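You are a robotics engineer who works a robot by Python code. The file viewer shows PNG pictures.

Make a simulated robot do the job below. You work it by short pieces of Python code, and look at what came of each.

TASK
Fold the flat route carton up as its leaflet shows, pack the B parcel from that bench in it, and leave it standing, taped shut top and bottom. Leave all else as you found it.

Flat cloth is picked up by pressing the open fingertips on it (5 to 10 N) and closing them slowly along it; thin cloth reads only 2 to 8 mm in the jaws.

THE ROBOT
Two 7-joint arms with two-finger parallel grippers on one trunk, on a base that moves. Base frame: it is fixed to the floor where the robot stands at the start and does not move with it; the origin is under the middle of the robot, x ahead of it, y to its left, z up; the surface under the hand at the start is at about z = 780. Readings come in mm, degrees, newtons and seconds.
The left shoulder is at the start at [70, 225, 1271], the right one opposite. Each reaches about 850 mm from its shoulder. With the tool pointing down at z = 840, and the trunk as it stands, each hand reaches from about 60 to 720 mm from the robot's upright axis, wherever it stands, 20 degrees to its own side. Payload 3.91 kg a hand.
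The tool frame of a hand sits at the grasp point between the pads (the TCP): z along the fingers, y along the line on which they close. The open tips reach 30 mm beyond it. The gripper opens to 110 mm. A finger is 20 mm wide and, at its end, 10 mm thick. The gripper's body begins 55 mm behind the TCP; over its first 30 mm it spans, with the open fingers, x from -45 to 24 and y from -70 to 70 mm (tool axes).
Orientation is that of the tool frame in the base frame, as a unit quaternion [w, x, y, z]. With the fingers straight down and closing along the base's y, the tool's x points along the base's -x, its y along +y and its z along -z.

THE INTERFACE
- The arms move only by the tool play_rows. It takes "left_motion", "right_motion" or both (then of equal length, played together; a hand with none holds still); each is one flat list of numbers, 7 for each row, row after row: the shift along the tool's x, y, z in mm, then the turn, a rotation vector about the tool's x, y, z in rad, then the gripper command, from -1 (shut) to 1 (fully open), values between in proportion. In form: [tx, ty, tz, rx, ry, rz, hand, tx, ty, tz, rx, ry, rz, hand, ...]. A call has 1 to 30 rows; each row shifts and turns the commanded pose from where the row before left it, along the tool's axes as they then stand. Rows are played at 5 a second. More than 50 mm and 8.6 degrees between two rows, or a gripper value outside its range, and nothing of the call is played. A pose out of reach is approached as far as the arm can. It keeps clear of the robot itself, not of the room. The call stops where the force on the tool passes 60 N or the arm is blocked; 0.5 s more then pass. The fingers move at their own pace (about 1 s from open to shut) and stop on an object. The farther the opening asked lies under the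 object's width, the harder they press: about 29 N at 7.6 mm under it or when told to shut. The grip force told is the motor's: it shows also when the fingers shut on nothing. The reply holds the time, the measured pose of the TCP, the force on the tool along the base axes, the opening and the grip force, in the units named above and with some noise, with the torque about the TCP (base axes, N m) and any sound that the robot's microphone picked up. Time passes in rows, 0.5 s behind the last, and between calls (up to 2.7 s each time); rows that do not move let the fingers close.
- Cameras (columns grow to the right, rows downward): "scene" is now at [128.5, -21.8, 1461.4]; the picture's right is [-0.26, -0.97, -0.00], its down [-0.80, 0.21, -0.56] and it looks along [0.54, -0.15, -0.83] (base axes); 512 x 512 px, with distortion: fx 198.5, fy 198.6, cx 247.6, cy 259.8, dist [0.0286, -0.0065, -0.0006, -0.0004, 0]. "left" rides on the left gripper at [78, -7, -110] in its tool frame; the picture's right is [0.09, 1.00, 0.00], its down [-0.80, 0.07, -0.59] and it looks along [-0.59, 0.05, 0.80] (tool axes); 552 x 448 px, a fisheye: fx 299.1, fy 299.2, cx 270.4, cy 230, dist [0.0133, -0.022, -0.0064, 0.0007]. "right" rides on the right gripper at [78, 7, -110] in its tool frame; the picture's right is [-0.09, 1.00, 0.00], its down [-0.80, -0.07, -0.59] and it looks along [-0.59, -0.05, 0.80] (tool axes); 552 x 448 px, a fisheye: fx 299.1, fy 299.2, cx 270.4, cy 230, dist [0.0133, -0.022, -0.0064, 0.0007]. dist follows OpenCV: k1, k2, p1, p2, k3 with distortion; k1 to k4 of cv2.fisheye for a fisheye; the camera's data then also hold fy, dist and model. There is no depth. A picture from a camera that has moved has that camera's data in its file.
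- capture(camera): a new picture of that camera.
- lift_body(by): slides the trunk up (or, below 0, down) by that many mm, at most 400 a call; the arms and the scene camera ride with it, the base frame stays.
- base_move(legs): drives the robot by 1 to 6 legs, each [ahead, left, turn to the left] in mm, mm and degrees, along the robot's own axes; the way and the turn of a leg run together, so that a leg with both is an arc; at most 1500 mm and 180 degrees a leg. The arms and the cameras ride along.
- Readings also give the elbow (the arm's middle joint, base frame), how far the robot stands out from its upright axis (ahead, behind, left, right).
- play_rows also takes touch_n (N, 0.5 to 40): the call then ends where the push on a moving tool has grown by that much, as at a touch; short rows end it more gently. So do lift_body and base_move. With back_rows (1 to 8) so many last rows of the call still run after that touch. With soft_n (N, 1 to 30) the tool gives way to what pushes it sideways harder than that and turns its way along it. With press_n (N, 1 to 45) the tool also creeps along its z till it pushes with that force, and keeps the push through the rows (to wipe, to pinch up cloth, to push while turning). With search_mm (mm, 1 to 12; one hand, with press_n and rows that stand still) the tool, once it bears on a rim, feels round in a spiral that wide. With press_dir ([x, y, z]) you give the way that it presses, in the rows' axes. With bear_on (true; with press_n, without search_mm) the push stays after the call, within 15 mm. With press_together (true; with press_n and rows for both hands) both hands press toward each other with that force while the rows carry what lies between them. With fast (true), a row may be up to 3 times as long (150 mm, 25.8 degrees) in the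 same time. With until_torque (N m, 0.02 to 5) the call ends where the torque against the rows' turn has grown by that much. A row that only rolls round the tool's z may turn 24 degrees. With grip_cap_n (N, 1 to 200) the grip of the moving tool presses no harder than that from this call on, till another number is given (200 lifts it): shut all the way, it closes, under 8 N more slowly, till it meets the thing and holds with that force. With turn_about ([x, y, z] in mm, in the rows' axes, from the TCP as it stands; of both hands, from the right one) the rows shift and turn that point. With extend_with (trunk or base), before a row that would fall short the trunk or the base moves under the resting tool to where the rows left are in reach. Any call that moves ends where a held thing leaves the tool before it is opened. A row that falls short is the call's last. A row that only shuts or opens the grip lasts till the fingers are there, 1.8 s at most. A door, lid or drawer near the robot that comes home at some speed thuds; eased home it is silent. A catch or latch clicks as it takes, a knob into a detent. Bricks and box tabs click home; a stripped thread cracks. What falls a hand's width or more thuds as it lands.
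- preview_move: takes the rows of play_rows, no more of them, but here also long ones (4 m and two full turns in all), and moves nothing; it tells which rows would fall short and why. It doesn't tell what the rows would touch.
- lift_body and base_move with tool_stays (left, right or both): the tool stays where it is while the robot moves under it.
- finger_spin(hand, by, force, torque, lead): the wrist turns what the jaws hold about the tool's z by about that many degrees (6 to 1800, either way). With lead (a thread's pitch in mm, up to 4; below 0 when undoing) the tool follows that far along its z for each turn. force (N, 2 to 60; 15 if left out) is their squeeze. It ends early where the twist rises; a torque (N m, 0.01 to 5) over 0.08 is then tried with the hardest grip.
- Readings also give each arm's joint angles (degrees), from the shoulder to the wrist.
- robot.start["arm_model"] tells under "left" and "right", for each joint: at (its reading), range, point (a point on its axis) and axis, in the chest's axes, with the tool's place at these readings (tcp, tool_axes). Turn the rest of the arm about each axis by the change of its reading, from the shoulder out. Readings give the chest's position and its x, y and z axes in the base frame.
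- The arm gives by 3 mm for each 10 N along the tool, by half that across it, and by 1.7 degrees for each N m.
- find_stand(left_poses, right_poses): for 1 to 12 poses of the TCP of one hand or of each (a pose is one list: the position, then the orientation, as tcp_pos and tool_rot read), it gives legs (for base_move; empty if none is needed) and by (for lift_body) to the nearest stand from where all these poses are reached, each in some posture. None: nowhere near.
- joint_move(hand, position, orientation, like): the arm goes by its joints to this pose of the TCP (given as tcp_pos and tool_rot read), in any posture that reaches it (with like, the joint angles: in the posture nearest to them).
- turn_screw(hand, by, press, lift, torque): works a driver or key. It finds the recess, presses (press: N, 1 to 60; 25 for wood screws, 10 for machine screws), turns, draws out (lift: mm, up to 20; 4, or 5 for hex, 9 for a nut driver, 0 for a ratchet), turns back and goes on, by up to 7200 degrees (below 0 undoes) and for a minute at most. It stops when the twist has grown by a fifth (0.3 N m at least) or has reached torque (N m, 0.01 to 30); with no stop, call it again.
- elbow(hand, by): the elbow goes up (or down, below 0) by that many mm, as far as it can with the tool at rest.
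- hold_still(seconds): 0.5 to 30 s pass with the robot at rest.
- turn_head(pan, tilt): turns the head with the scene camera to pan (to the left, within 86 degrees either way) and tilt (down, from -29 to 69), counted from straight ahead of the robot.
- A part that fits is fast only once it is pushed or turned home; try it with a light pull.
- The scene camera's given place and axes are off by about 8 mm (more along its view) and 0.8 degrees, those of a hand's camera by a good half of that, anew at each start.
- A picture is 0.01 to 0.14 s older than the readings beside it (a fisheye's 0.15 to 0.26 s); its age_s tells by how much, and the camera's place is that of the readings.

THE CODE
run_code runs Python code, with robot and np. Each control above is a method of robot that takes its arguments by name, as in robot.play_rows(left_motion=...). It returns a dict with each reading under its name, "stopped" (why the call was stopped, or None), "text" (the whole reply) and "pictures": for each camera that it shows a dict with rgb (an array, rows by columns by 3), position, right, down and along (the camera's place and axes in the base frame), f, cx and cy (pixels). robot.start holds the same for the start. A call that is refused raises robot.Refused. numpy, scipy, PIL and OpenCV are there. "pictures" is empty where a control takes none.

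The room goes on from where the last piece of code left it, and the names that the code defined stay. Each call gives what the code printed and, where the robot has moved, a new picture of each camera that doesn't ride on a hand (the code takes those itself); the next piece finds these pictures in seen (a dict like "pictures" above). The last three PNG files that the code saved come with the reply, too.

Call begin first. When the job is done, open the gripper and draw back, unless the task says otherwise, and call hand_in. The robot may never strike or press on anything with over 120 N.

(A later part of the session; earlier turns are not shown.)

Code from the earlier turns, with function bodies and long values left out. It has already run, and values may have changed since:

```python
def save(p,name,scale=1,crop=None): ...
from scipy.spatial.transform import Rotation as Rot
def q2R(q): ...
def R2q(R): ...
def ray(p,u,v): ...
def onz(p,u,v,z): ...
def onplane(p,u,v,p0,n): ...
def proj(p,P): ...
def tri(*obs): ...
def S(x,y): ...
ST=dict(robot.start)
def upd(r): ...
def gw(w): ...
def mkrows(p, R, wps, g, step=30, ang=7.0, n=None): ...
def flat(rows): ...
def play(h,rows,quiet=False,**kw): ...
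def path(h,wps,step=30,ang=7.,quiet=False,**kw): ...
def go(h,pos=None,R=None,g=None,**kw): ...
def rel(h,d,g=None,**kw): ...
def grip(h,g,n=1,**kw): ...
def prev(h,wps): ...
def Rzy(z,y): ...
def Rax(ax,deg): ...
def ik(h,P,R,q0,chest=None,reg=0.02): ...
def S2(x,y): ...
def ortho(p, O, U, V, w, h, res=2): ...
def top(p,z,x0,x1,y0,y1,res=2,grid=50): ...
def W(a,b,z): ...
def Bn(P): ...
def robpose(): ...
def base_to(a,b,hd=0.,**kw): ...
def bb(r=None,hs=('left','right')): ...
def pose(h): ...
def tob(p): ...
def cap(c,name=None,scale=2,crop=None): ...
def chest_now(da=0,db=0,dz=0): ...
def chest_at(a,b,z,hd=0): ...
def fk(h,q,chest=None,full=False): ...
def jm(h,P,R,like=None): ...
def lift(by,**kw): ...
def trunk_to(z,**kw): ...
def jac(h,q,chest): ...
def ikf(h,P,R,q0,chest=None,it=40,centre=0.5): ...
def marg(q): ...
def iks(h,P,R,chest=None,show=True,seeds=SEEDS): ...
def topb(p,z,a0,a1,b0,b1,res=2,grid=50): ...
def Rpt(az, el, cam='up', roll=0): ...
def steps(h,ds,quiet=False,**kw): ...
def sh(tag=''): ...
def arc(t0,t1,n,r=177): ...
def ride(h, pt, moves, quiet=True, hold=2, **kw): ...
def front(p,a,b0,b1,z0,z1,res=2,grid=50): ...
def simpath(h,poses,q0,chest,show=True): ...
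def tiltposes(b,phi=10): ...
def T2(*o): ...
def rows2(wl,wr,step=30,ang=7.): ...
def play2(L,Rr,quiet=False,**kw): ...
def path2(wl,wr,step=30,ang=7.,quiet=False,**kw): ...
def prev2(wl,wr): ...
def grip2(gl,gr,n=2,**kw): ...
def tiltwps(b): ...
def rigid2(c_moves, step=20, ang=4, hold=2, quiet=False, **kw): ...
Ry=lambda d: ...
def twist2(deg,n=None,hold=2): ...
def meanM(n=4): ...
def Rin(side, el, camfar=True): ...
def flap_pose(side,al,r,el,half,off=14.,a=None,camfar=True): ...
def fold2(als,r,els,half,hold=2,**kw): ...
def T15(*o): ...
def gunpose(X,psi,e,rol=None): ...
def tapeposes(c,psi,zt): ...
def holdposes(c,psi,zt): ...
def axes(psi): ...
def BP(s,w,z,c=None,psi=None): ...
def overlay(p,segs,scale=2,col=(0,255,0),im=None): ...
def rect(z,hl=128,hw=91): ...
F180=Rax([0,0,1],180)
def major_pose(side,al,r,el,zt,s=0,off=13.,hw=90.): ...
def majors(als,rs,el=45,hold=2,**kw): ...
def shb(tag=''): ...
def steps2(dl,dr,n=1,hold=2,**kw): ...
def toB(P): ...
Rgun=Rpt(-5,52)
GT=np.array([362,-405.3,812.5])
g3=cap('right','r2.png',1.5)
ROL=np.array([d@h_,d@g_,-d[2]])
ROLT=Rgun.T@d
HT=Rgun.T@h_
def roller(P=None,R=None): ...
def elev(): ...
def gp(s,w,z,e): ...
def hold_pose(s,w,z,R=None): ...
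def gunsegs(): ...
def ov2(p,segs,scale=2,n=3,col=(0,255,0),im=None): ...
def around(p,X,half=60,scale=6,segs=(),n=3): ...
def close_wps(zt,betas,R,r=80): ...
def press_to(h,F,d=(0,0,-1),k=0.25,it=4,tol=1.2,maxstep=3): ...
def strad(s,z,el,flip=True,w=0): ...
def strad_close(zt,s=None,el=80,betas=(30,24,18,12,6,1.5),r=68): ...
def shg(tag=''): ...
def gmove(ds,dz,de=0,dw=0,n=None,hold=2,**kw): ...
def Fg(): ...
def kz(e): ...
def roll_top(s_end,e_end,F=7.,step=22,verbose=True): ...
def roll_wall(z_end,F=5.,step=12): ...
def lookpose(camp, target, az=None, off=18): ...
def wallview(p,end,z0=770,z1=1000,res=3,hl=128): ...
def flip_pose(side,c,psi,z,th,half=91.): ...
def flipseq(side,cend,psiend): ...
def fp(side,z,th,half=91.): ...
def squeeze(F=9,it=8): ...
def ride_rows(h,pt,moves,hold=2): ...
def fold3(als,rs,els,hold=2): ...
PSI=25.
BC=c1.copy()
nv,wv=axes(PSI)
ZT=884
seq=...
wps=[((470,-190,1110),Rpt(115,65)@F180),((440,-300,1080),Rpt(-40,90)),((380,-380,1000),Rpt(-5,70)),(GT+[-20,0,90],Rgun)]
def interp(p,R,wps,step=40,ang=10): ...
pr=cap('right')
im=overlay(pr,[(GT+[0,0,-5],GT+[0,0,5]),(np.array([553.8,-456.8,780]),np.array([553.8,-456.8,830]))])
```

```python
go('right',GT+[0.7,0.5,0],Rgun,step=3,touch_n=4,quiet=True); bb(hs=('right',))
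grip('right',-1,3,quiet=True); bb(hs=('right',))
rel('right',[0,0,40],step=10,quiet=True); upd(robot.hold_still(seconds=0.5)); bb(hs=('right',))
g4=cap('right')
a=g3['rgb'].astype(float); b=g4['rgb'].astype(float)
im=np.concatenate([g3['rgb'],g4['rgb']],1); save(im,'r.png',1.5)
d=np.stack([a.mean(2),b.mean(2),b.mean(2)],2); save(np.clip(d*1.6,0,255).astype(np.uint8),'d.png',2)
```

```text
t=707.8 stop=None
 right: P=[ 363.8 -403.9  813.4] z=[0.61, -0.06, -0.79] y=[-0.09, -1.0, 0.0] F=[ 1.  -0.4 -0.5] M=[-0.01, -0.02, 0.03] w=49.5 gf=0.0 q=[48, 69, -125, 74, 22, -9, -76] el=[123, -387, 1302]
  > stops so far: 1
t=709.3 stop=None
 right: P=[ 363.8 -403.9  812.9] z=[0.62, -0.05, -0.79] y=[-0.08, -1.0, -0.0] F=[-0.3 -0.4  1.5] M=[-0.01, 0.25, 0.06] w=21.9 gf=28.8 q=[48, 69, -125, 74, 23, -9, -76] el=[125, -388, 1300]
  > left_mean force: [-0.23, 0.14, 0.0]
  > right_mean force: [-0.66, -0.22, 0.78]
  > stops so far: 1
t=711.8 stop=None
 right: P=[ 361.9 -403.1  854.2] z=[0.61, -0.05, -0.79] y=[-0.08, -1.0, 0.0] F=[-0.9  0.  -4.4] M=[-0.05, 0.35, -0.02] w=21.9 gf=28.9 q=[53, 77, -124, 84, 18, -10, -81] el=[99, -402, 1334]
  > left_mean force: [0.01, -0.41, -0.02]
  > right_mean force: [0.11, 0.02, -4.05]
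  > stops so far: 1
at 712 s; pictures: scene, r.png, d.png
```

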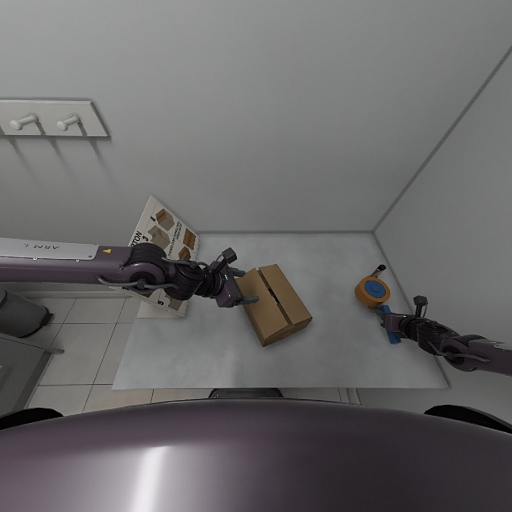

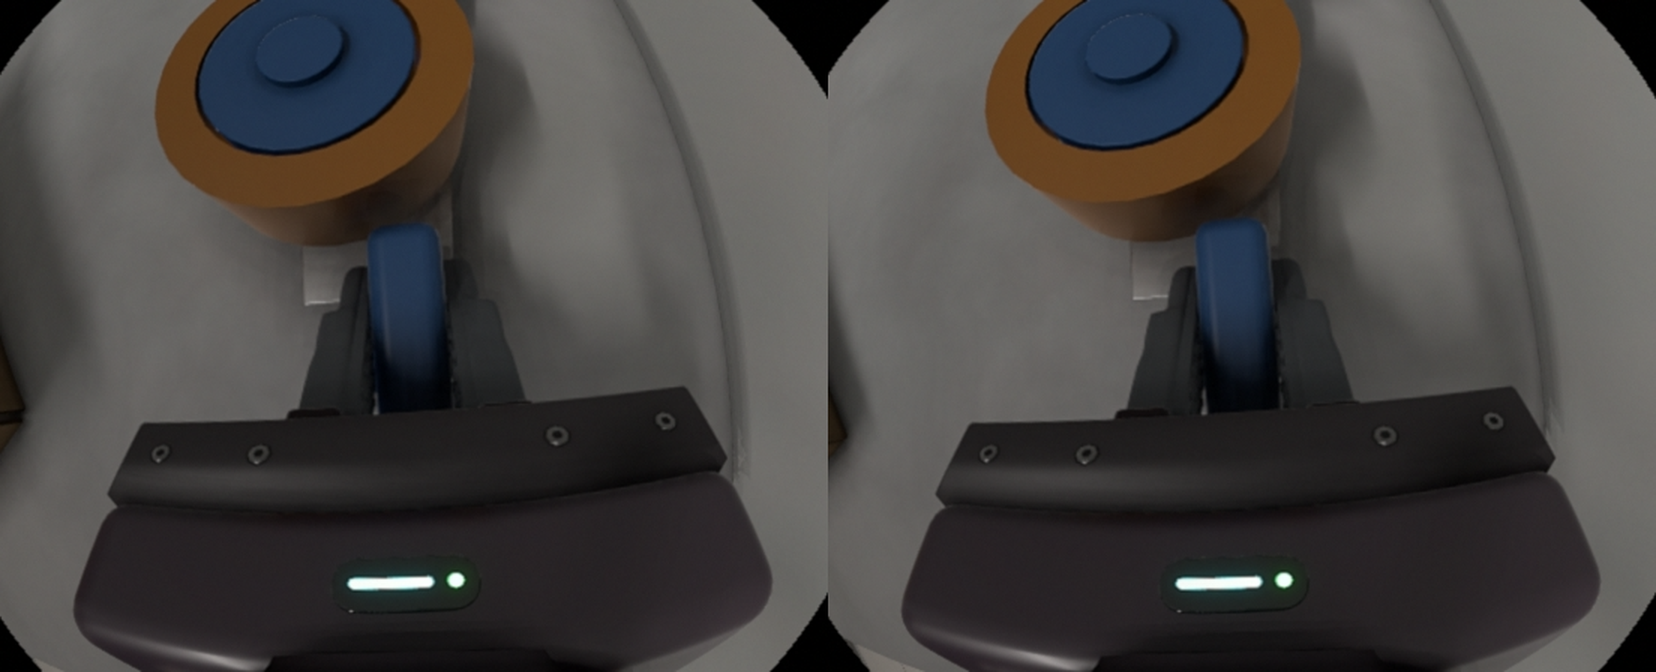

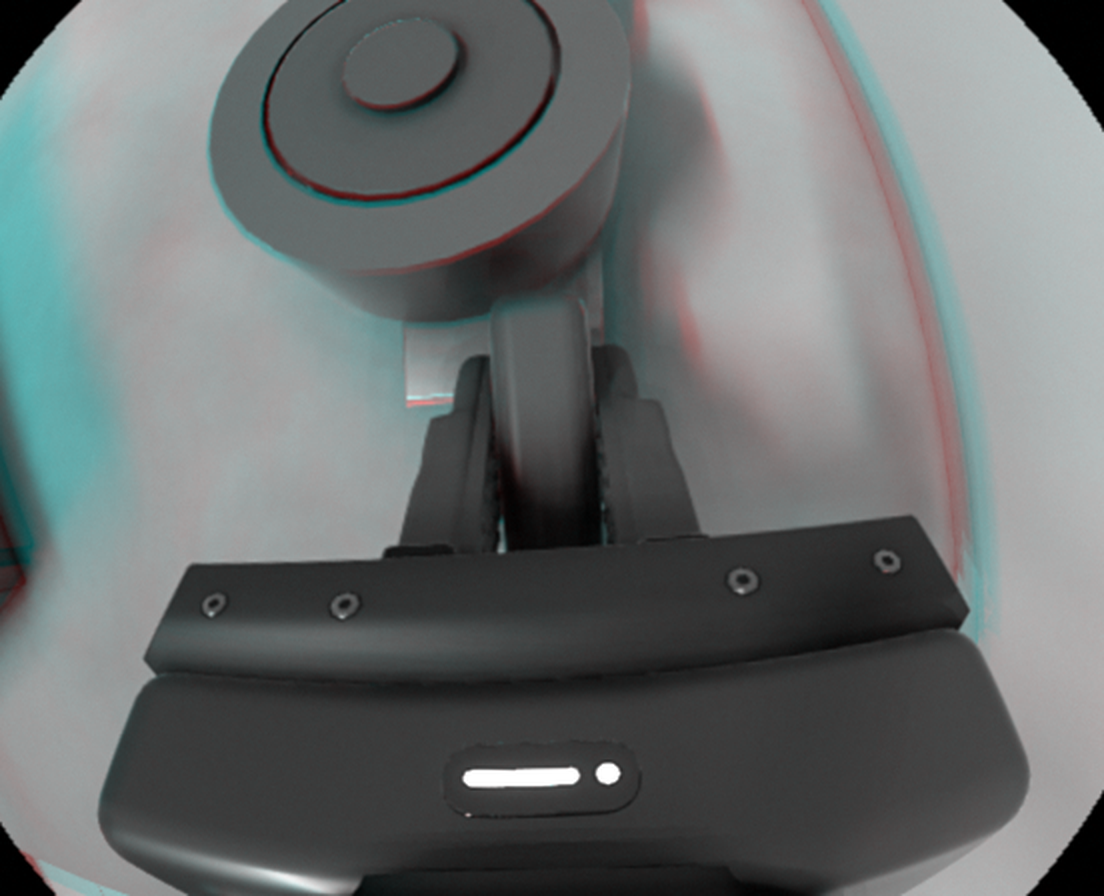

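```python
ROL=ROL+np.array([1.5,0,0]); ROLT=ROLT+1.5*HT
wps=[((365,-400,1000),Rgun),((350,-340,1110),Rpt(15,52)),gp(70,-190,ZT+110,50),gp(185,-40,ZT+110,80),gp(175,0,ZT+70,85)]
prev('right',wps)
seqp=interp(*pose('right'),wps)
o=simpath('right',seqp,ST['right_joint angles'],None,show=False)
for (P,R),x in zip(seqp,o): print(np.round(P),np.round(toB(roller(P,R))),np.round(roller(P,R)),round(x[0]),np.round(x[3]))
```

```text
every row is in reach
[ 363. -402.  891.] [ -72. -483.  886.] [ 557. -453.  886.] 38 [  71. -411. 1354.]
[ 363. -402.  927.] [ -71. -483.  922.] [ 558. -453.  922.] 46 [  49. -414. 1377.]
[ 364. -401.  964.] [ -70. -483.  958.] [ 559. -452.  958.] 40 [  31. -414. 1400.]
[ 365. -400. 1000.] [ -69. -482.  995.] [ 559. -451.  995.] 35 [  14. -412. 1422.]
[ 361. -385. 1028.] [ -55. -453. 1022.] [ 559. -419. 1022.] 31 [   0. -408. 1441.]
[ 358. -370. 1055.] [ -43. -423. 1050.] [ 558. -387. 1050.] 27 [ -13. -402. 1459.]
[ 354. -355. 1082.] [ -32. -392. 1077.] [ 555. -354. 1077.] 23 [ -26. -395. 1474.]
[ 350. -340. 1110.] [ -23. -361. 1105.] [ 550. -322. 1105.] 20 [ -41. -387. 1485.]
[ 362. -324. 1116.] [  -9. -359. 1090.] [ 561. -314. 1090.] 22 [ -27. -396. 1471.]
[ 374. -307. 1122.] [   2. -354. 1074.] [ 570. -305. 1074.] 25 [  -8. -404. 1454.]
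[ 387. -291. 1127.] [  13. -345. 1058.] [ 575. -292. 1058.] 30 [  14. -410. 1436.]
[ 399. -274. 1133.] [  22. -332. 1042.] [ 578. -276. 1042.] 29 [  39. -414. 1414.]
[ 411. -258. 1139.] [  31. -316. 1028.] [ 579. -258. 1028.] 20 [  64. -414. 1386.]
[ 423. -241. 1145.] [  39. -296. 1016.] [ 578. -237. 1016.] 14 [  90. -410. 1368.]
[ 436. -225. 1150.] [  46. -273. 1006.] [ 575. -213. 1006.] 13 [ 113. -405. 1367.]
[ 448. -208. 1156.] [  54. -247.  999.] [ 571. -187.  999.] 16 [ 132. -400. 1373.]
[ 460. -192. 1162.] [  62. -220.  995.] [ 567. -158.  995.] 22 [ 148. -395. 1379.]
[ 472. -175. 1168.] [  70. -190.  994.] [ 562. -128.  994.] 29 [ 160. -391. 1379.]
[ 491. -143. 1172.] [  88. -169.  991.] [ 569. -101.  991.] 32 [ 185. -378. 1385.]
[ 510. -110. 1175.] [ 105. -147.  989.] [575. -74. 989.] 33 [ 213. -361. 1392.]
[ 529.  -78. 1179.] [ 121. -126.  988.] [581. -48. 988.] 35 [ 242. -339. 1400.]
[ 548.  -45. 1183.] [ 137. -104.  988.] [587. -21. 988.] 36 [ 269. -310. 1408.]
[ 566.  -13. 1187.] [153. -83. 989.] [592.   5. 989.] 36 [ 295. -275. 1416.]
[ 585.   19. 1191.] [169. -61. 991.] [597.  31. 991.] 32 [ 317. -232. 1422.]
[ 604.   52. 1195.] [185. -40. 994.] [603.  57. 994.] 27 [ 333. -184. 1422.]
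[ 599.   72. 1175.] [180. -20. 974.] [590.  73. 974.] 26 [ 336. -172. 1412.]
[ 594.   91. 1154.] [175.  -0. 954.] [577.  89. 954.] 25 [ 339. -156. 1400.]
at 712 s; pictures: scene
```

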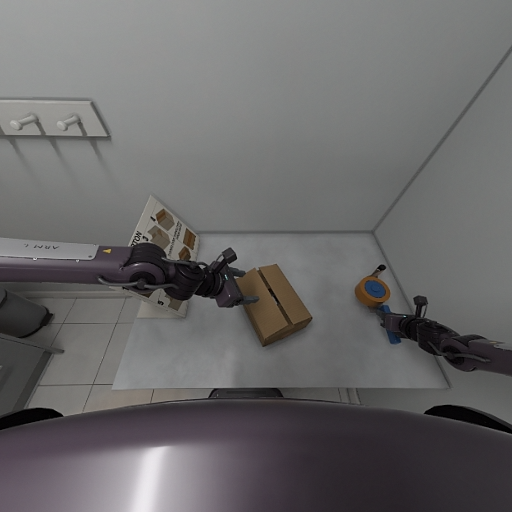

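```python
def minb(h,seqp,q0,chest=None):
    q=np.array(q0,float); out=[]
    for P,R in seqp:
        q,e,pts=ikf(h,np.array(P,float),R,q,chest,it=25); out.append(np.array(pts)[:,1].min())
    return np.array(out)
mb=minb('right',seqp,ST['right_joint angles']); print(np.round(mb))
if mb.min()>-470:
    path('right',wps,step=25,quiet=True); shg('at far end'); bb(hs=('right',))
```

```text
[-411. -414. -414. -412. -408. -402. -395. -387. -396. -404. -410. -414. -414. -410. -405. -400. -395. -391. -378. -361. -339. -310. -275. -232. -184. -172.
 -156.]
at far end roller [179.1  -0.1 956. ] e 84.8 F [-0.1  0.  -0.3] M [-0.05, 0.14, -0.02] w 21.9 | L [   1.2  115.3 1069.5] [ 0.3 -0.4  0.2]  []
t=720.9 stop=None
 right: P=[ 597.5   92.2 1156.3] z=[-0.28, 0.74, -0.61] y=[-0.9, -0.42, -0.09] F=[-0.1 -0.  -4.5] M=[-0.1, 0.1, -0.02] w=21.9 gf=28.7 q=[91, 4, -117, 27, -60, 76, 14] el=[342, -119, 1387]
  > stops so far: 1
at 721 s; pictures: scene
```

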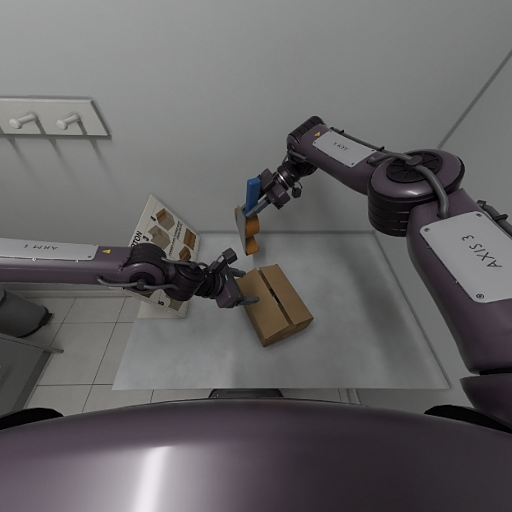

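```python
SS=-55
wl=[(BP(-30,70,1080),Rpt(PSI-50,65),gw(56)),strad(SS,ZT+110,80,False)+(gw(56),)]
r=prev('left',wl)
simpath('left',interp(*pose('left'),wl+[strad(SS,ZT,80,False)]),ST['left_joint angles'],None)
if 'every row is in reach' in r['text']:
    path('left',wl,quiet=True); bb(hs=('left',))
    pl=cap('left'); save(overlay(pl,rect(ZT-2)+[(BP(-128,0,ZT),BP(128,0,ZT))]),'l.png')
```

```text
every row is in reach
   m 18 e 0.0 [  80   45 -107  126  -31  -28  -86] [ 264  540 1346]
   m 19 e 0.0 [  78   39 -101  125  -43  -35  -70] [ 283  513 1336]
   m 21 e 0.0 [  81   30 -100  123  -55  -37  -50] [ 309  474 1345]
   m 22 e 0.0 [  90   19 -106  119  -62  -33  -29] [ 333  421 1386]
   m 21 e 0.0 [ 100    8 -112  116  -63  -24  -10] [ 340  365 1435]
   m 21 e 0.0 [ 102    2 -114  111  -63  -19    0] [ 339  332 1446]
   m 20 e 0.0 [ 102   -3 -115  106  -64  -15    9] [ 338  306 1445]
   m 16 e 0.0 [ 101   -7 -115  100  -65  -11   16] [ 335  285 1438]
   m 12 e 0.0 [  99  -11 -115   93  -67   -7   22] [ 333  267 1429]
   m 9 e 0.0 [  97  -14 -115   87  -68   -3   28] [ 329  250 1417]
   m 6 e 0.0 [  95  -17 -115   79  -70    1   32] [ 325  234 1404]
   m 6 e 0.0 [  87  -17 -115   75  -70   -5   28] [ 324  235 1366]
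   m 6 e 0.0 [  79  -17 -114   69  -71  -12   22] [ 319  236 1326]
   m 7 e 0.0 [  70  -16 -110   61  -71  -20   15] [ 306  239 1284]
t=724.5 stop=None
 left: P=[ 372.7   -8.8 1024.4] z=[0.16, 0.08, -0.98] y=[0.42, -0.91, -0.0] F=[ 0.4 -0.5  0.1] M=[-0.0, 0.02, -0.01] w=55.4 gf=0.1 q=[89, -14, -108, 79, -77, -6, 29] el=[324, 245, 1377]
  > stops so far: 1
at 724 s; pictures: scene, l.png
```

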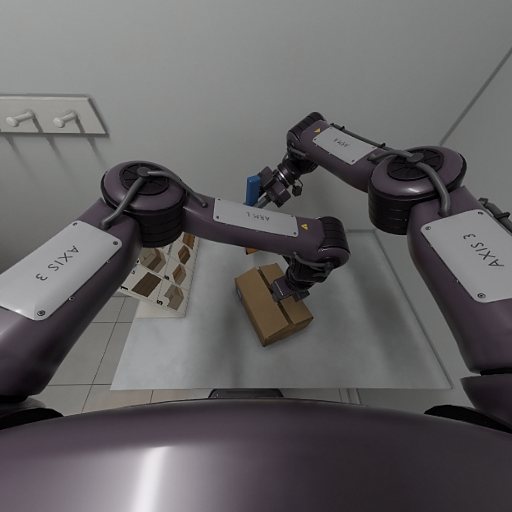

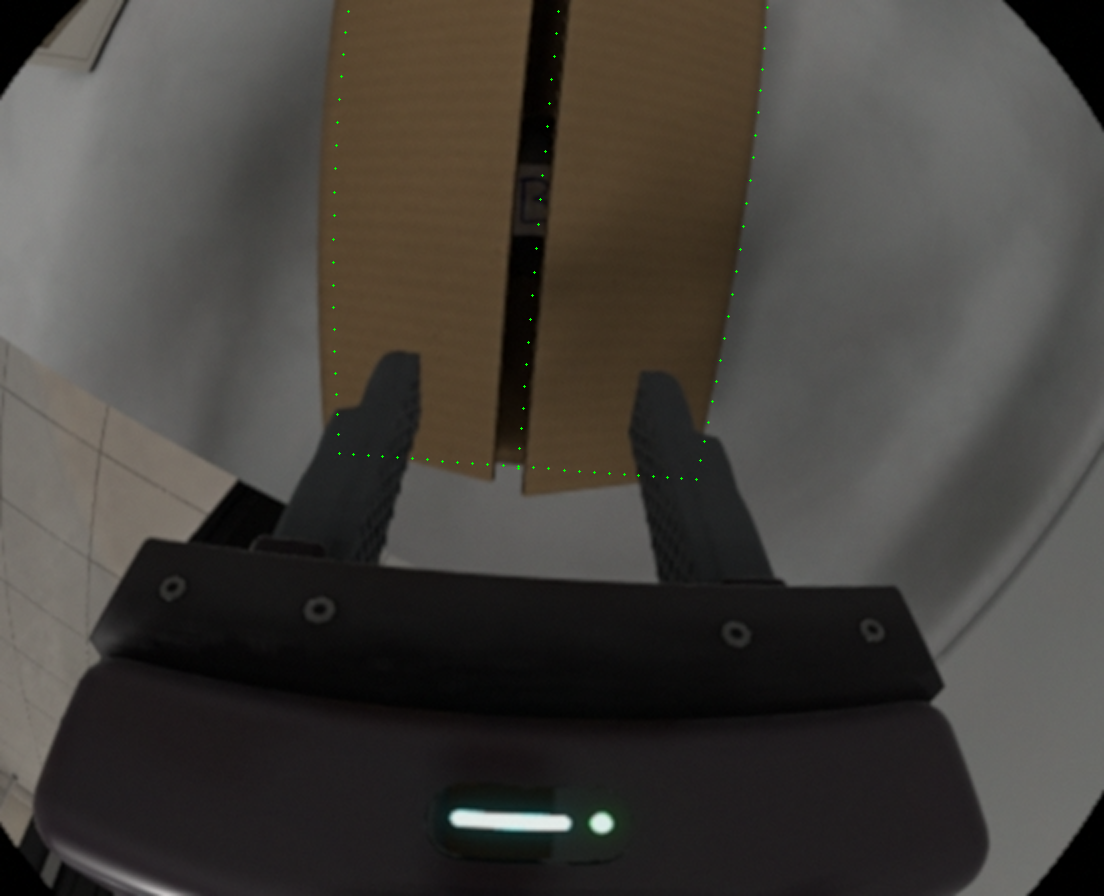

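```python
BC=BC+wv*2
strad_close(ZT,betas=(36,30,24)); shb('b24')
pl=cap('left'); save(overlay(pl,rect(ZT-2)+[(BP(-128,0,ZT+30),BP(128,0,ZT+30))]),'l0.png')
strad_close(ZT,betas=(18,12,6,1.5)); shb('closed')
print(press_to('left',16)); shb('pressed')
pl=cap('left'); save(overlay(pl,rect(ZT-2)+[(BP(-128,0,ZT),BP(128,0,ZT))]),'l.png')
save(top(pl,ZT,270,570,-140,170,res=3),'t.png')
```

```text
b24 L [-52.   -1.1 942.6] F[-0.2 -0.6  0.2] M[-0.03, 0.02, 0.0] w55.4 | R [ 193.6  -10.8 1155.5] F[ 0.7  0.2 -3.9] M[-0.05, 0.12, 0.01] w21.9 |  []
closed L [-48.6  -1.3 917.3] F[ 0.9 -1.6  6.7] M[-0.04, -0.01, -0.02] w57.4 | R [ 193.3  -10.9 1155.5] F[ 0.   0.8 -4.2] M[-0.03, 0.12, 0.0] w21.9 |  []
13.38
pressed L [-49.4   0.6 914.5] F[ 1.4  2.5 15.6] M[0.0, 0.04, 0.01] w43.2 | R [ 192.8   -8.9 1155.5] F[ 0.3  0.4 -4.1] M[0.01, 0.11, 0.02] w21.9 |  []
at 734 s; pictures: scene, l0.png, l.png, t.png
```

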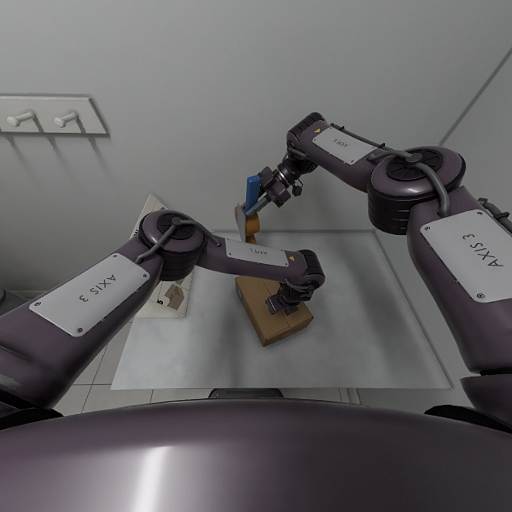

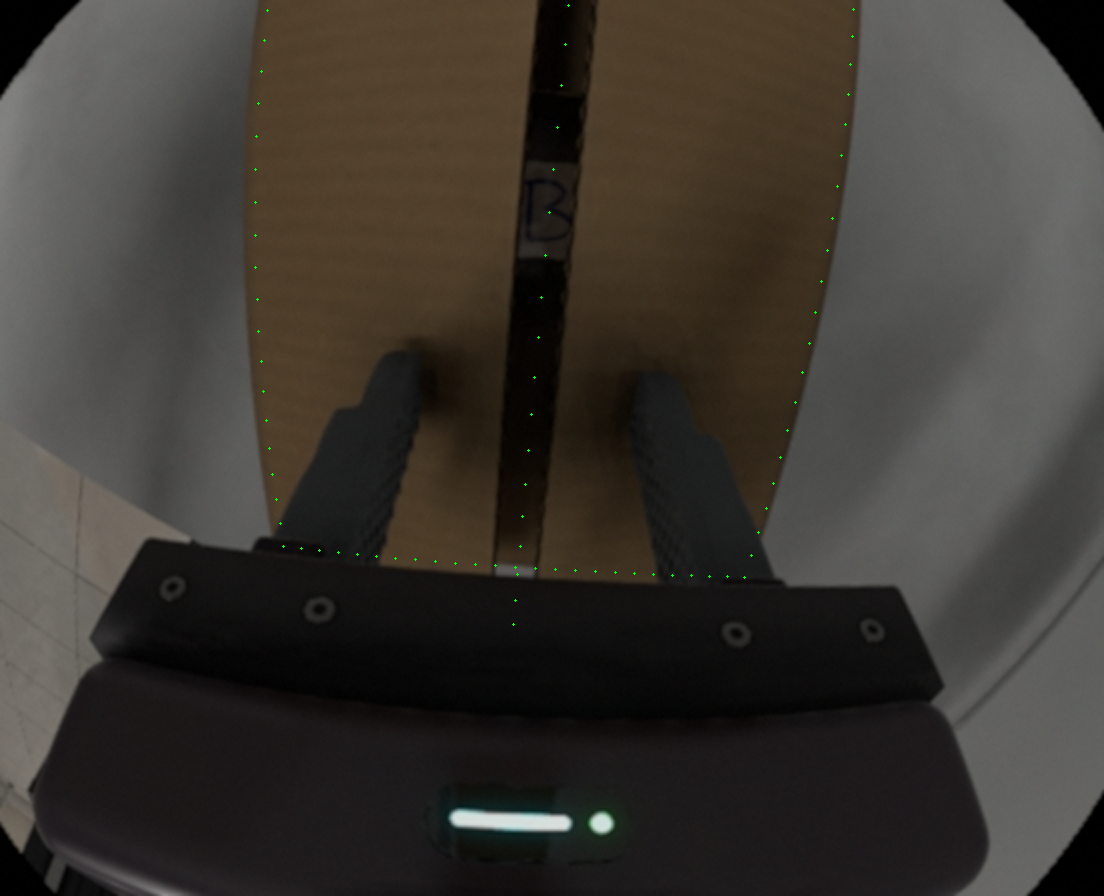

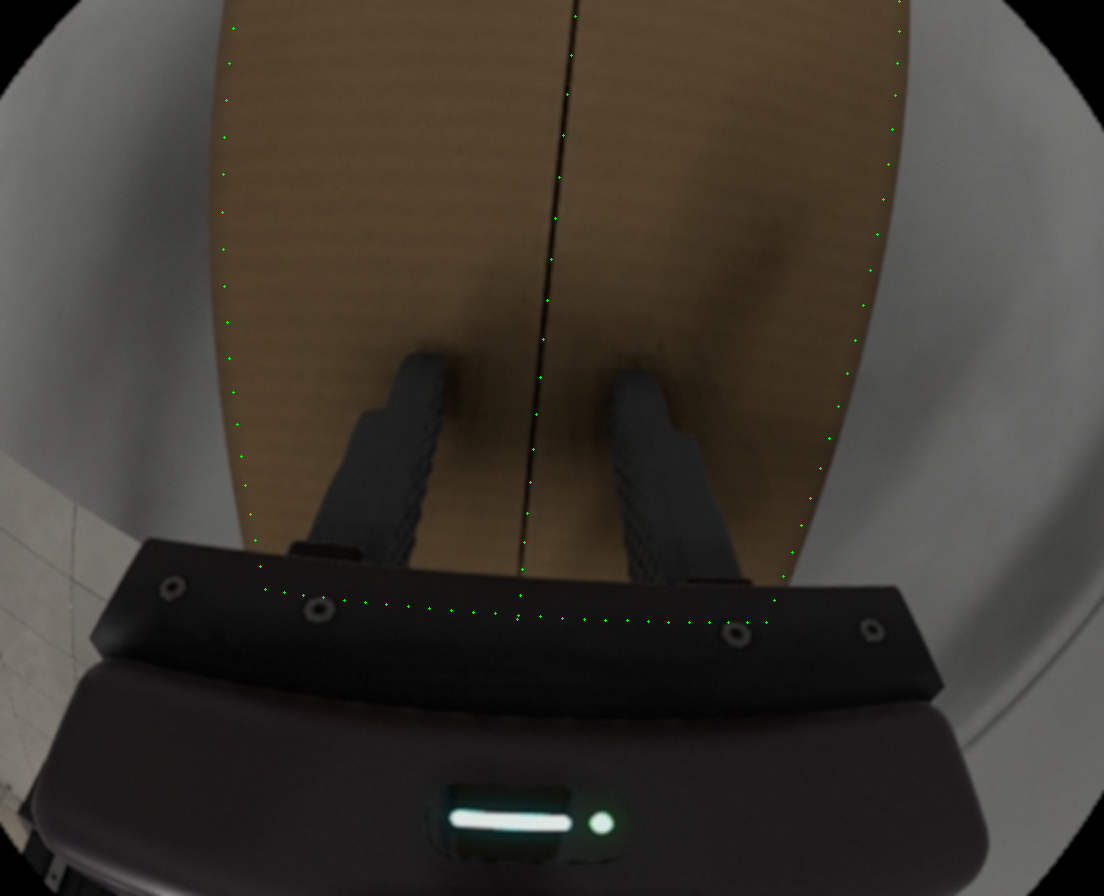

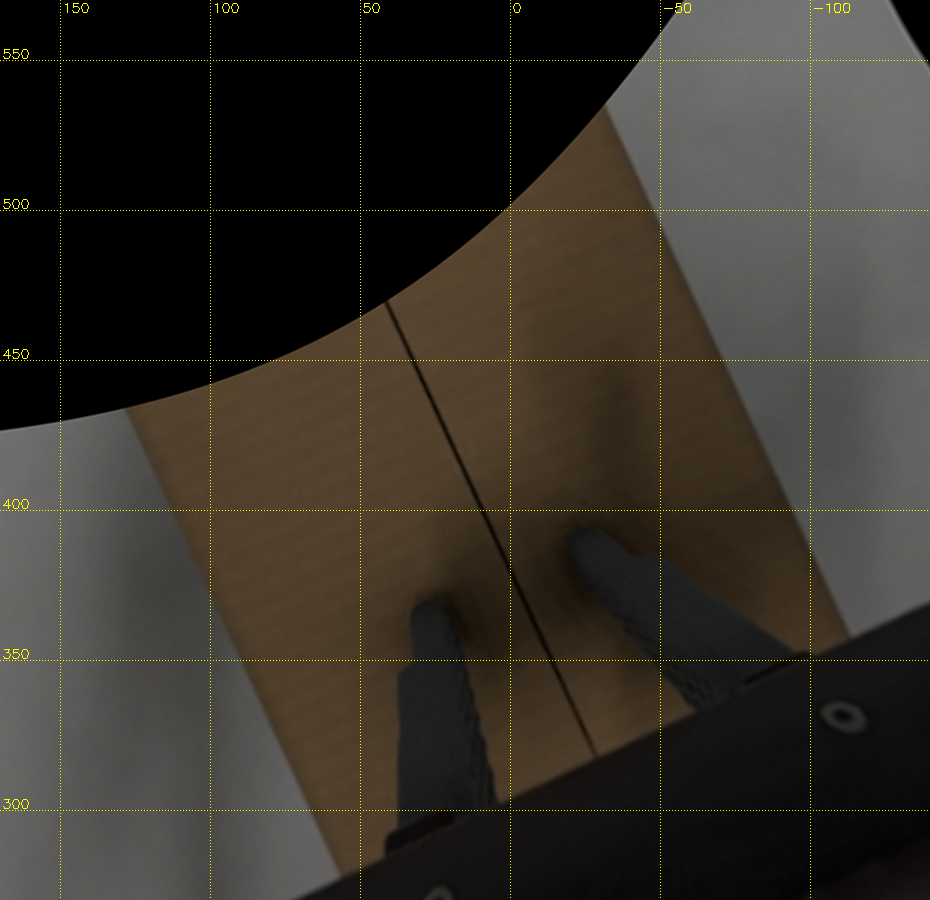

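```python
BC=BC-wv*2
go('right',*gp(162,0,ZT+20,85),step=15,quiet=True,touch_n=4); shg()
go('right',*gp(156,0,ZT-44,85),step=8,quiet=True,touch_n=3); shg()
gmove(0,0,n=1); shg()
ps=cap('scene','s.png',4,(170,150,370,350)); pr=cap('right','r.png',2)
```

```text
roller [160.9  -0.4 904.1] e 85.0 F [ 0.6 -0.6 -0.1] M [-0.06, 0.1, -0.02] w 21.9 | L [-49.4   2.6 914.5] [-0.   3.5 15.1]  []
 roller [156.2   0.2 839.5] e 84.8 F [-0.2  0.3  1.8] M [0.02, 0.13, 0.0] w 21.9 | L [-49.4   2.6 914.5] [-0.2  3.6 15.7]  []
 roller [156.2   0.3 839.5] e 84.8 F [-0.3  0.3 -0.1] M [-0.04, 0.12, 0.03] w 21.9 | L [-49.4   2.6 914.5] [ 0.1  2.3 15.2]  []
at 741 s; pictures: scene, s.png, r.png
```

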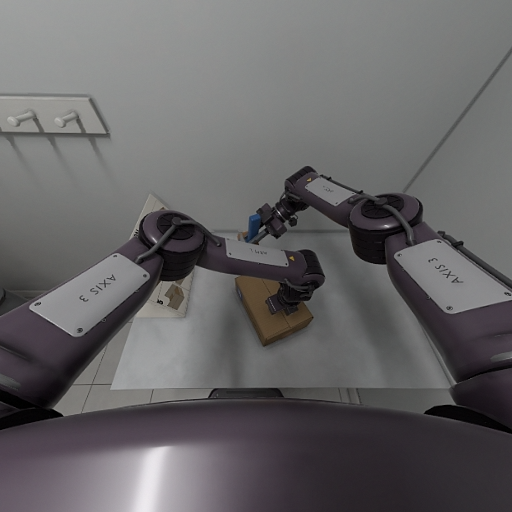

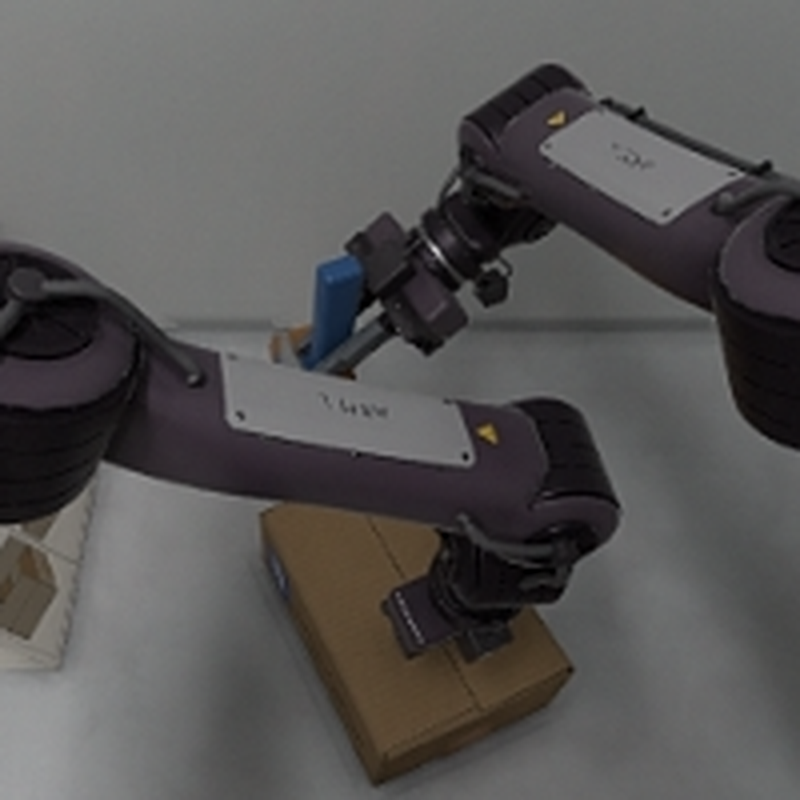

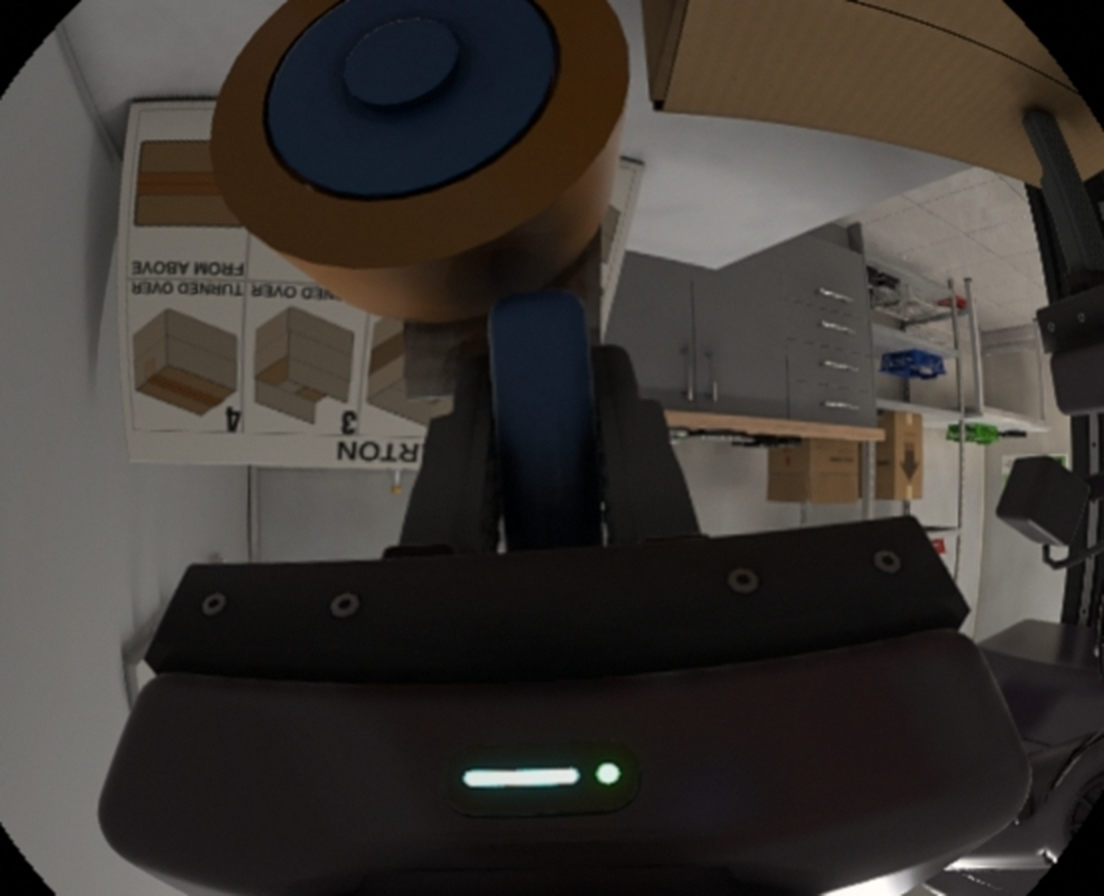

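```python
save(overlay(pr,rect(ZT-1,128,93)+[(BP(-128,0,ZT),BP(128,0,ZT))],scale=3)[0:400,900:1656],'r.png',1.5)
for i in range(6):
    gmove(-4,0); shg()
    if Fg()[0]>1.0: break
```

```text
roller [151.9   0.8 839.8] e 85.0 F [-0.4 -0.1  0. ] M [-0.02, 0.09, 0.0] w 21.9 | L [-49.4   2.6 914.5] [ 0.   2.4 15.8]  []
 roller [147.7   1.5 840. ] e 85.0 F [-0.3  0.  -0.4] M [-0.04, 0.09, -0.04] w 21.9 | L [-49.4   2.6 914.5] [ 0.2  2.5 15.6]  []
 roller [144.8  -0.1 840.3] e 85.0 F [ 0.2  0.3 -0. ] M [0.02, 0.12, 0.0] w 21.9 | L [-49.4   2.6 914.5] [ 0.3  2.5 15.8]  []
 roller [142.1  -1.1 839.7] e 84.5 F [ 0.6  0.2 -0.1] M [-0.03, -0.0, -0.02] w 21.9 | L [-49.4   2.6 914.5] [ 0.4  2.7 15.5]  []
 roller [141.5  -1.6 839.5] e 84.0 F [2.8 0.3 0.5] M [-0.03, -0.46, -0.05] w 21.9 | L [-49.4   2.6 914.5] [-0.   2.6 15.9]  []
at 745 s; pictures: scene, r.png
```

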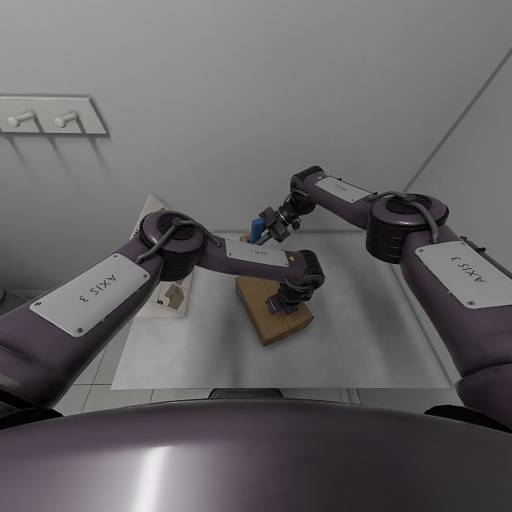

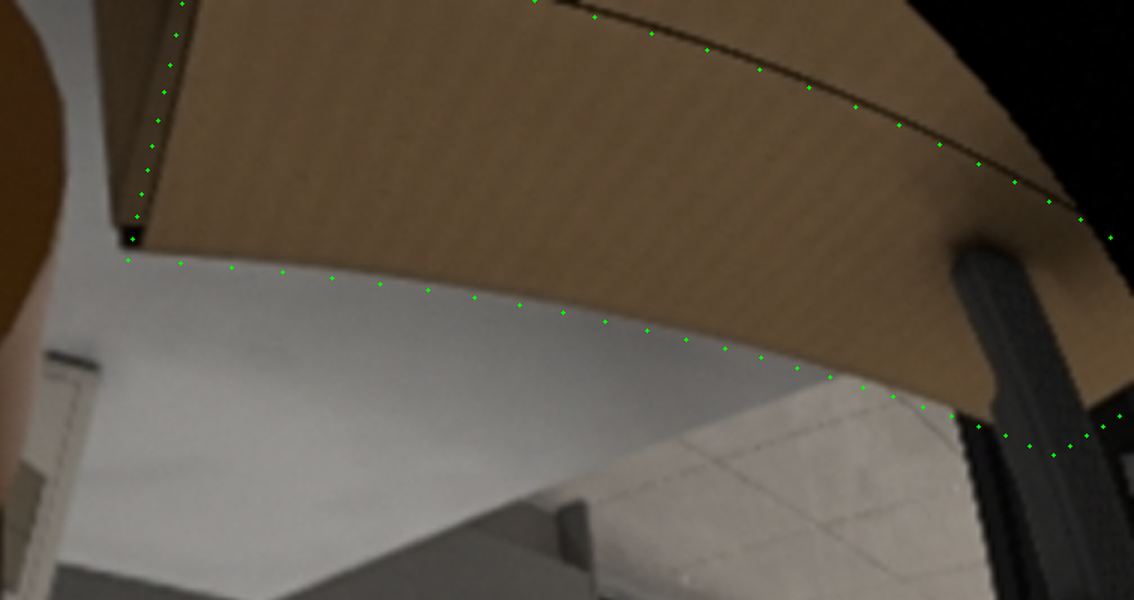

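```python
for i in range(4):
    f=Fg()[0]
    if f>=5.0: break
    gmove(-min(3,max(1.2,(5.8-f)*0.9)),0); shg()
gmove(0,15); shg()
```

```text
roller [140.8  -1.9 839.3] e 83.6 F [4.  0.1 0.3] M [-0.06, -0.7, -0.06] w 21.9 | L [-49.4   2.6 914.5] [ 0.1  2.9 15.9]  ['heard: rip']
 roller [141.   -1.8 839. ] e 83.4 F [ 4.5 -0.1  0.4] M [-0.02, -0.77, -0.07] w 21.9 | L [-49.4   2.6 914.5] [ 0.4  3.3 15.9]  []
 roller [140.6  -2.4 840.2] e 83.2 F [ 4.9 -0.1  0.3] M [-0.04, -0.86, -0.08] w 21.9 | L [-49.4   2.6 914.5] [ 0.2  2.6 15.8]  []
 roller [139.9  -2.5 840.5] e 83.1 F [5.  0.  1.2] M [-0.01, -0.89, -0.07] w 21.9 | L [-49.4   2.6 914.5] [ 0.3  2.6 15.3]  []
 roller [139.7  -3.1 855.2] e 83.2 F [ 4.5 -0.1 -0.1] M [-0.12, -0.84, -0.09] w 21.9 | L [-49.4   2.6 914.5] [ 0.4  2.8 16.1]  ['heard: rip']
at 749 s; pictures: scene
```

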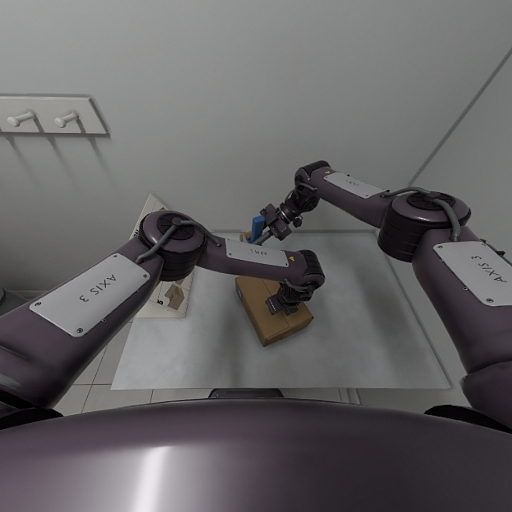

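```python
gmove(-0.5,15,dw=0.7); shg()
gmove(0,11,dw=0.5); shg()
for d in [(-1,5),(-3,4),(-4,2),(-6,1)]:
    gmove(*d); shg()
```

```text
roller [139.5  -2.5 869.8] e 83.0 F [ 5.1 -0.3 -0.3] M [-0.06, -0.96, -0.1] w 21.9 | L [-49.4   2.5 914.5] [-0.1  2.7 15.9]  ['heard: rip']
 roller [140.4  -2.  881.2] e 83.2 F [ 4.5 -0.4  1.4] M [-0.06, -0.83, -0.07] w 21.9 | L [-49.4   2.5 914.5] [ 0.4  2.3 15.6]  []
 roller [136.3  -0.9 887.7] e 83.5 F [ 4.  -0.4  3.4] M [0.01, -0.65, -0.07] w 21.9 | L [-49.4   2.5 914.5] [ 0.5  2.3 15.3]  ['heard: rip']
 roller [134.3  -1.6 891.4] e 83.5 F [4.1 0.1 2. ] M [-0.01, -0.62, -0.06] w 21.9 | L [-49.4   2.5 914.5] [ 0.5  2.4 15.8]  []
 roller [129.2  -0.4 893.7] e 83.7 F [ 3.4 -0.2  4.9] M [0.02, -0.48, -0.04] w 21.9 | L [-49.5   2.5 914.5] [ 0.6  2.4 15.2]  []
 roller [117.1  -1.1 896.7] e 84.9 F [0.4 0.6 7.3] M [-0.01, 0.02, -0.01] w 21.9 | L [-49.5   2.5 914.5] [ 0.7  2.1 14.9]  []
at 754 s; pictures: scene
```

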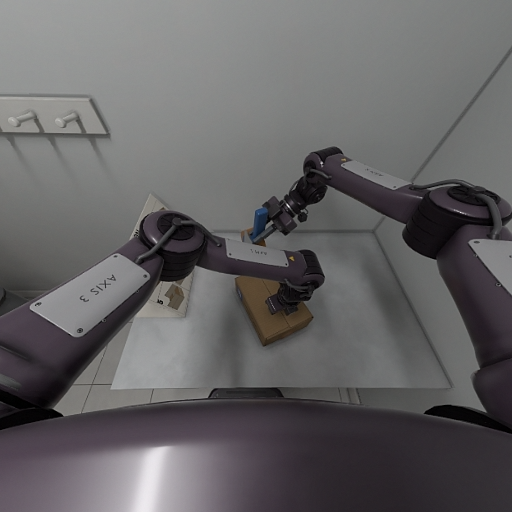

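```python
gmove(-10,-0.5); shg()
gmove(-12,np.clip(-(8-Fg()[2])*0.3,-1.5,1)); shg()
gmove(-11,np.clip(-(8-Fg()[2])*0.3,-1.5,1)); shg()
pr=cap('right','r.png',2); ps=cap('scene','s.png',4,(170,150,370,350))
```

```text
roller [105.6   0.1 895.3] e 84.9 F [1.2 0.  8.6] M [0.02, 0.07, 0.01] w 21.9 | L [-49.5   2.5 914.5] [ 0.8  2.8 15.2]  ['heard: rip']
 roller [ 92.7   0.8 896.4] e 85.0 F [0.6 0.3 7.7] M [0.03, 0.05, 0.02] w 21.9 | L [-49.5   2.5 914.5] [ 1.   2.7 15.2]  []
 roller [ 81.9   0.1 895.6] e 85.0 F [ 0.7 -0.5  7.3] M [-0.02, 0.09, -0.02] w 21.9 | L [-49.5   2.5 914.5] [ 0.3  2.8 15.6]  ['heard: rip']
at 757 s; pictures: scene, r.png, s.png
```

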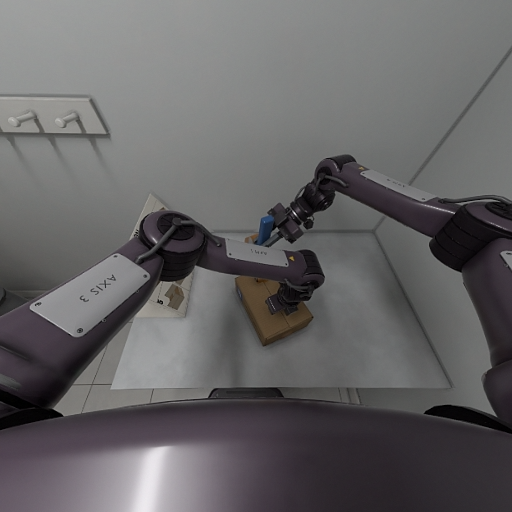

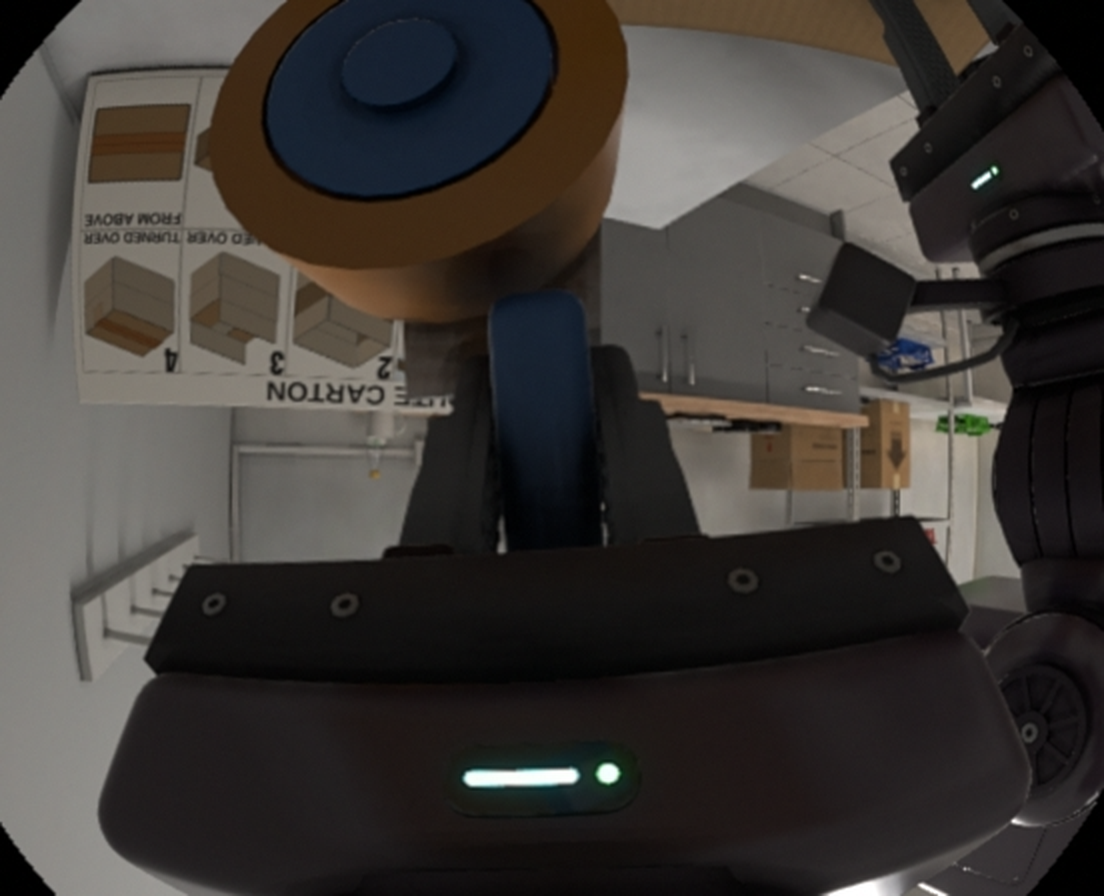

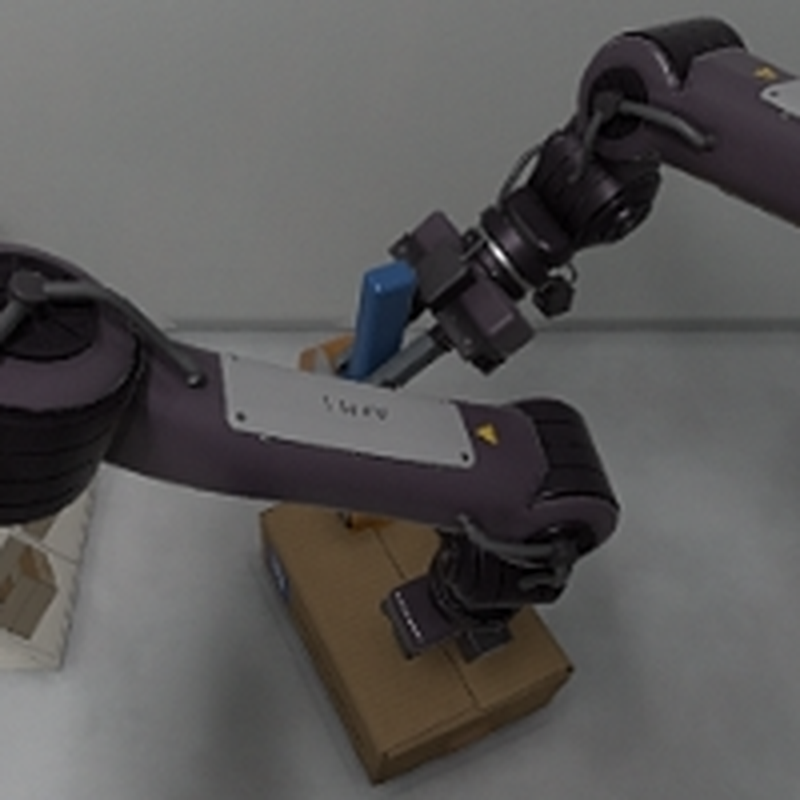

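```python
Rside=Rpt(PSI-90,38)
rel('left',[0,0,10],step=3,quiet=True); shg('left eased')
rel('left',[0,0,35],step=10,quiet=True); shg('left up')
wl=[hold_pose(-50,70,ZT+67,Rpt(PSI-60,60))+(gw(90),),hold_pose(-10,64,ZT+14,Rside)+(gw(90),)]
r=prev('left',wl)
if 'every row is in reach' in r['text']:
    path('left',wl,step=20,quiet=True); shg('left side'); bb(hs=('left',))
pl=cap('left','l.png',2)
```

```text
left eased roller [ 82.    0.2 895.6] e 85.0 F [-0.3  0.4  7.7] M [0.04, 0.14, 0.0] w 21.9 | L [-48.2   2.  920.6] [ 0.5  0.2 -0.1]  []
left up roller [ 81.9   0.3 895.6] e 85.0 F [1.1 0.3 9. ] M [-0.0, 0.1, -0.01] w 21.9 | L [-50.5   2.1 954.5] [ 0.3 -0.2  1. ]  []
every row is in reach
left side roller [ 80.8   0.  895.5] e 85.4 F [ 0.6 -0.7 11.6] M [-0.07, 0.28, 0.01] w 21.9 | L [ -9.6  81.3 924.7] [-0.   1.1  0.4]  []
t=763.9 stop=None
 left: P=[375.   84.6 924.7] z=[0.34, -0.71, -0.61] y=[-0.9, -0.43, -0.0] F=[-0.5  1.   0.4] M=[0.01, -0.01, -0.01] w=90.0 gf=0.0 q=[79, 22, -147, 99, 25, -17, -101] el=[314, 438, 1323]
  > stops so far: 1
at 764 s; pictures: scene, l.png
```

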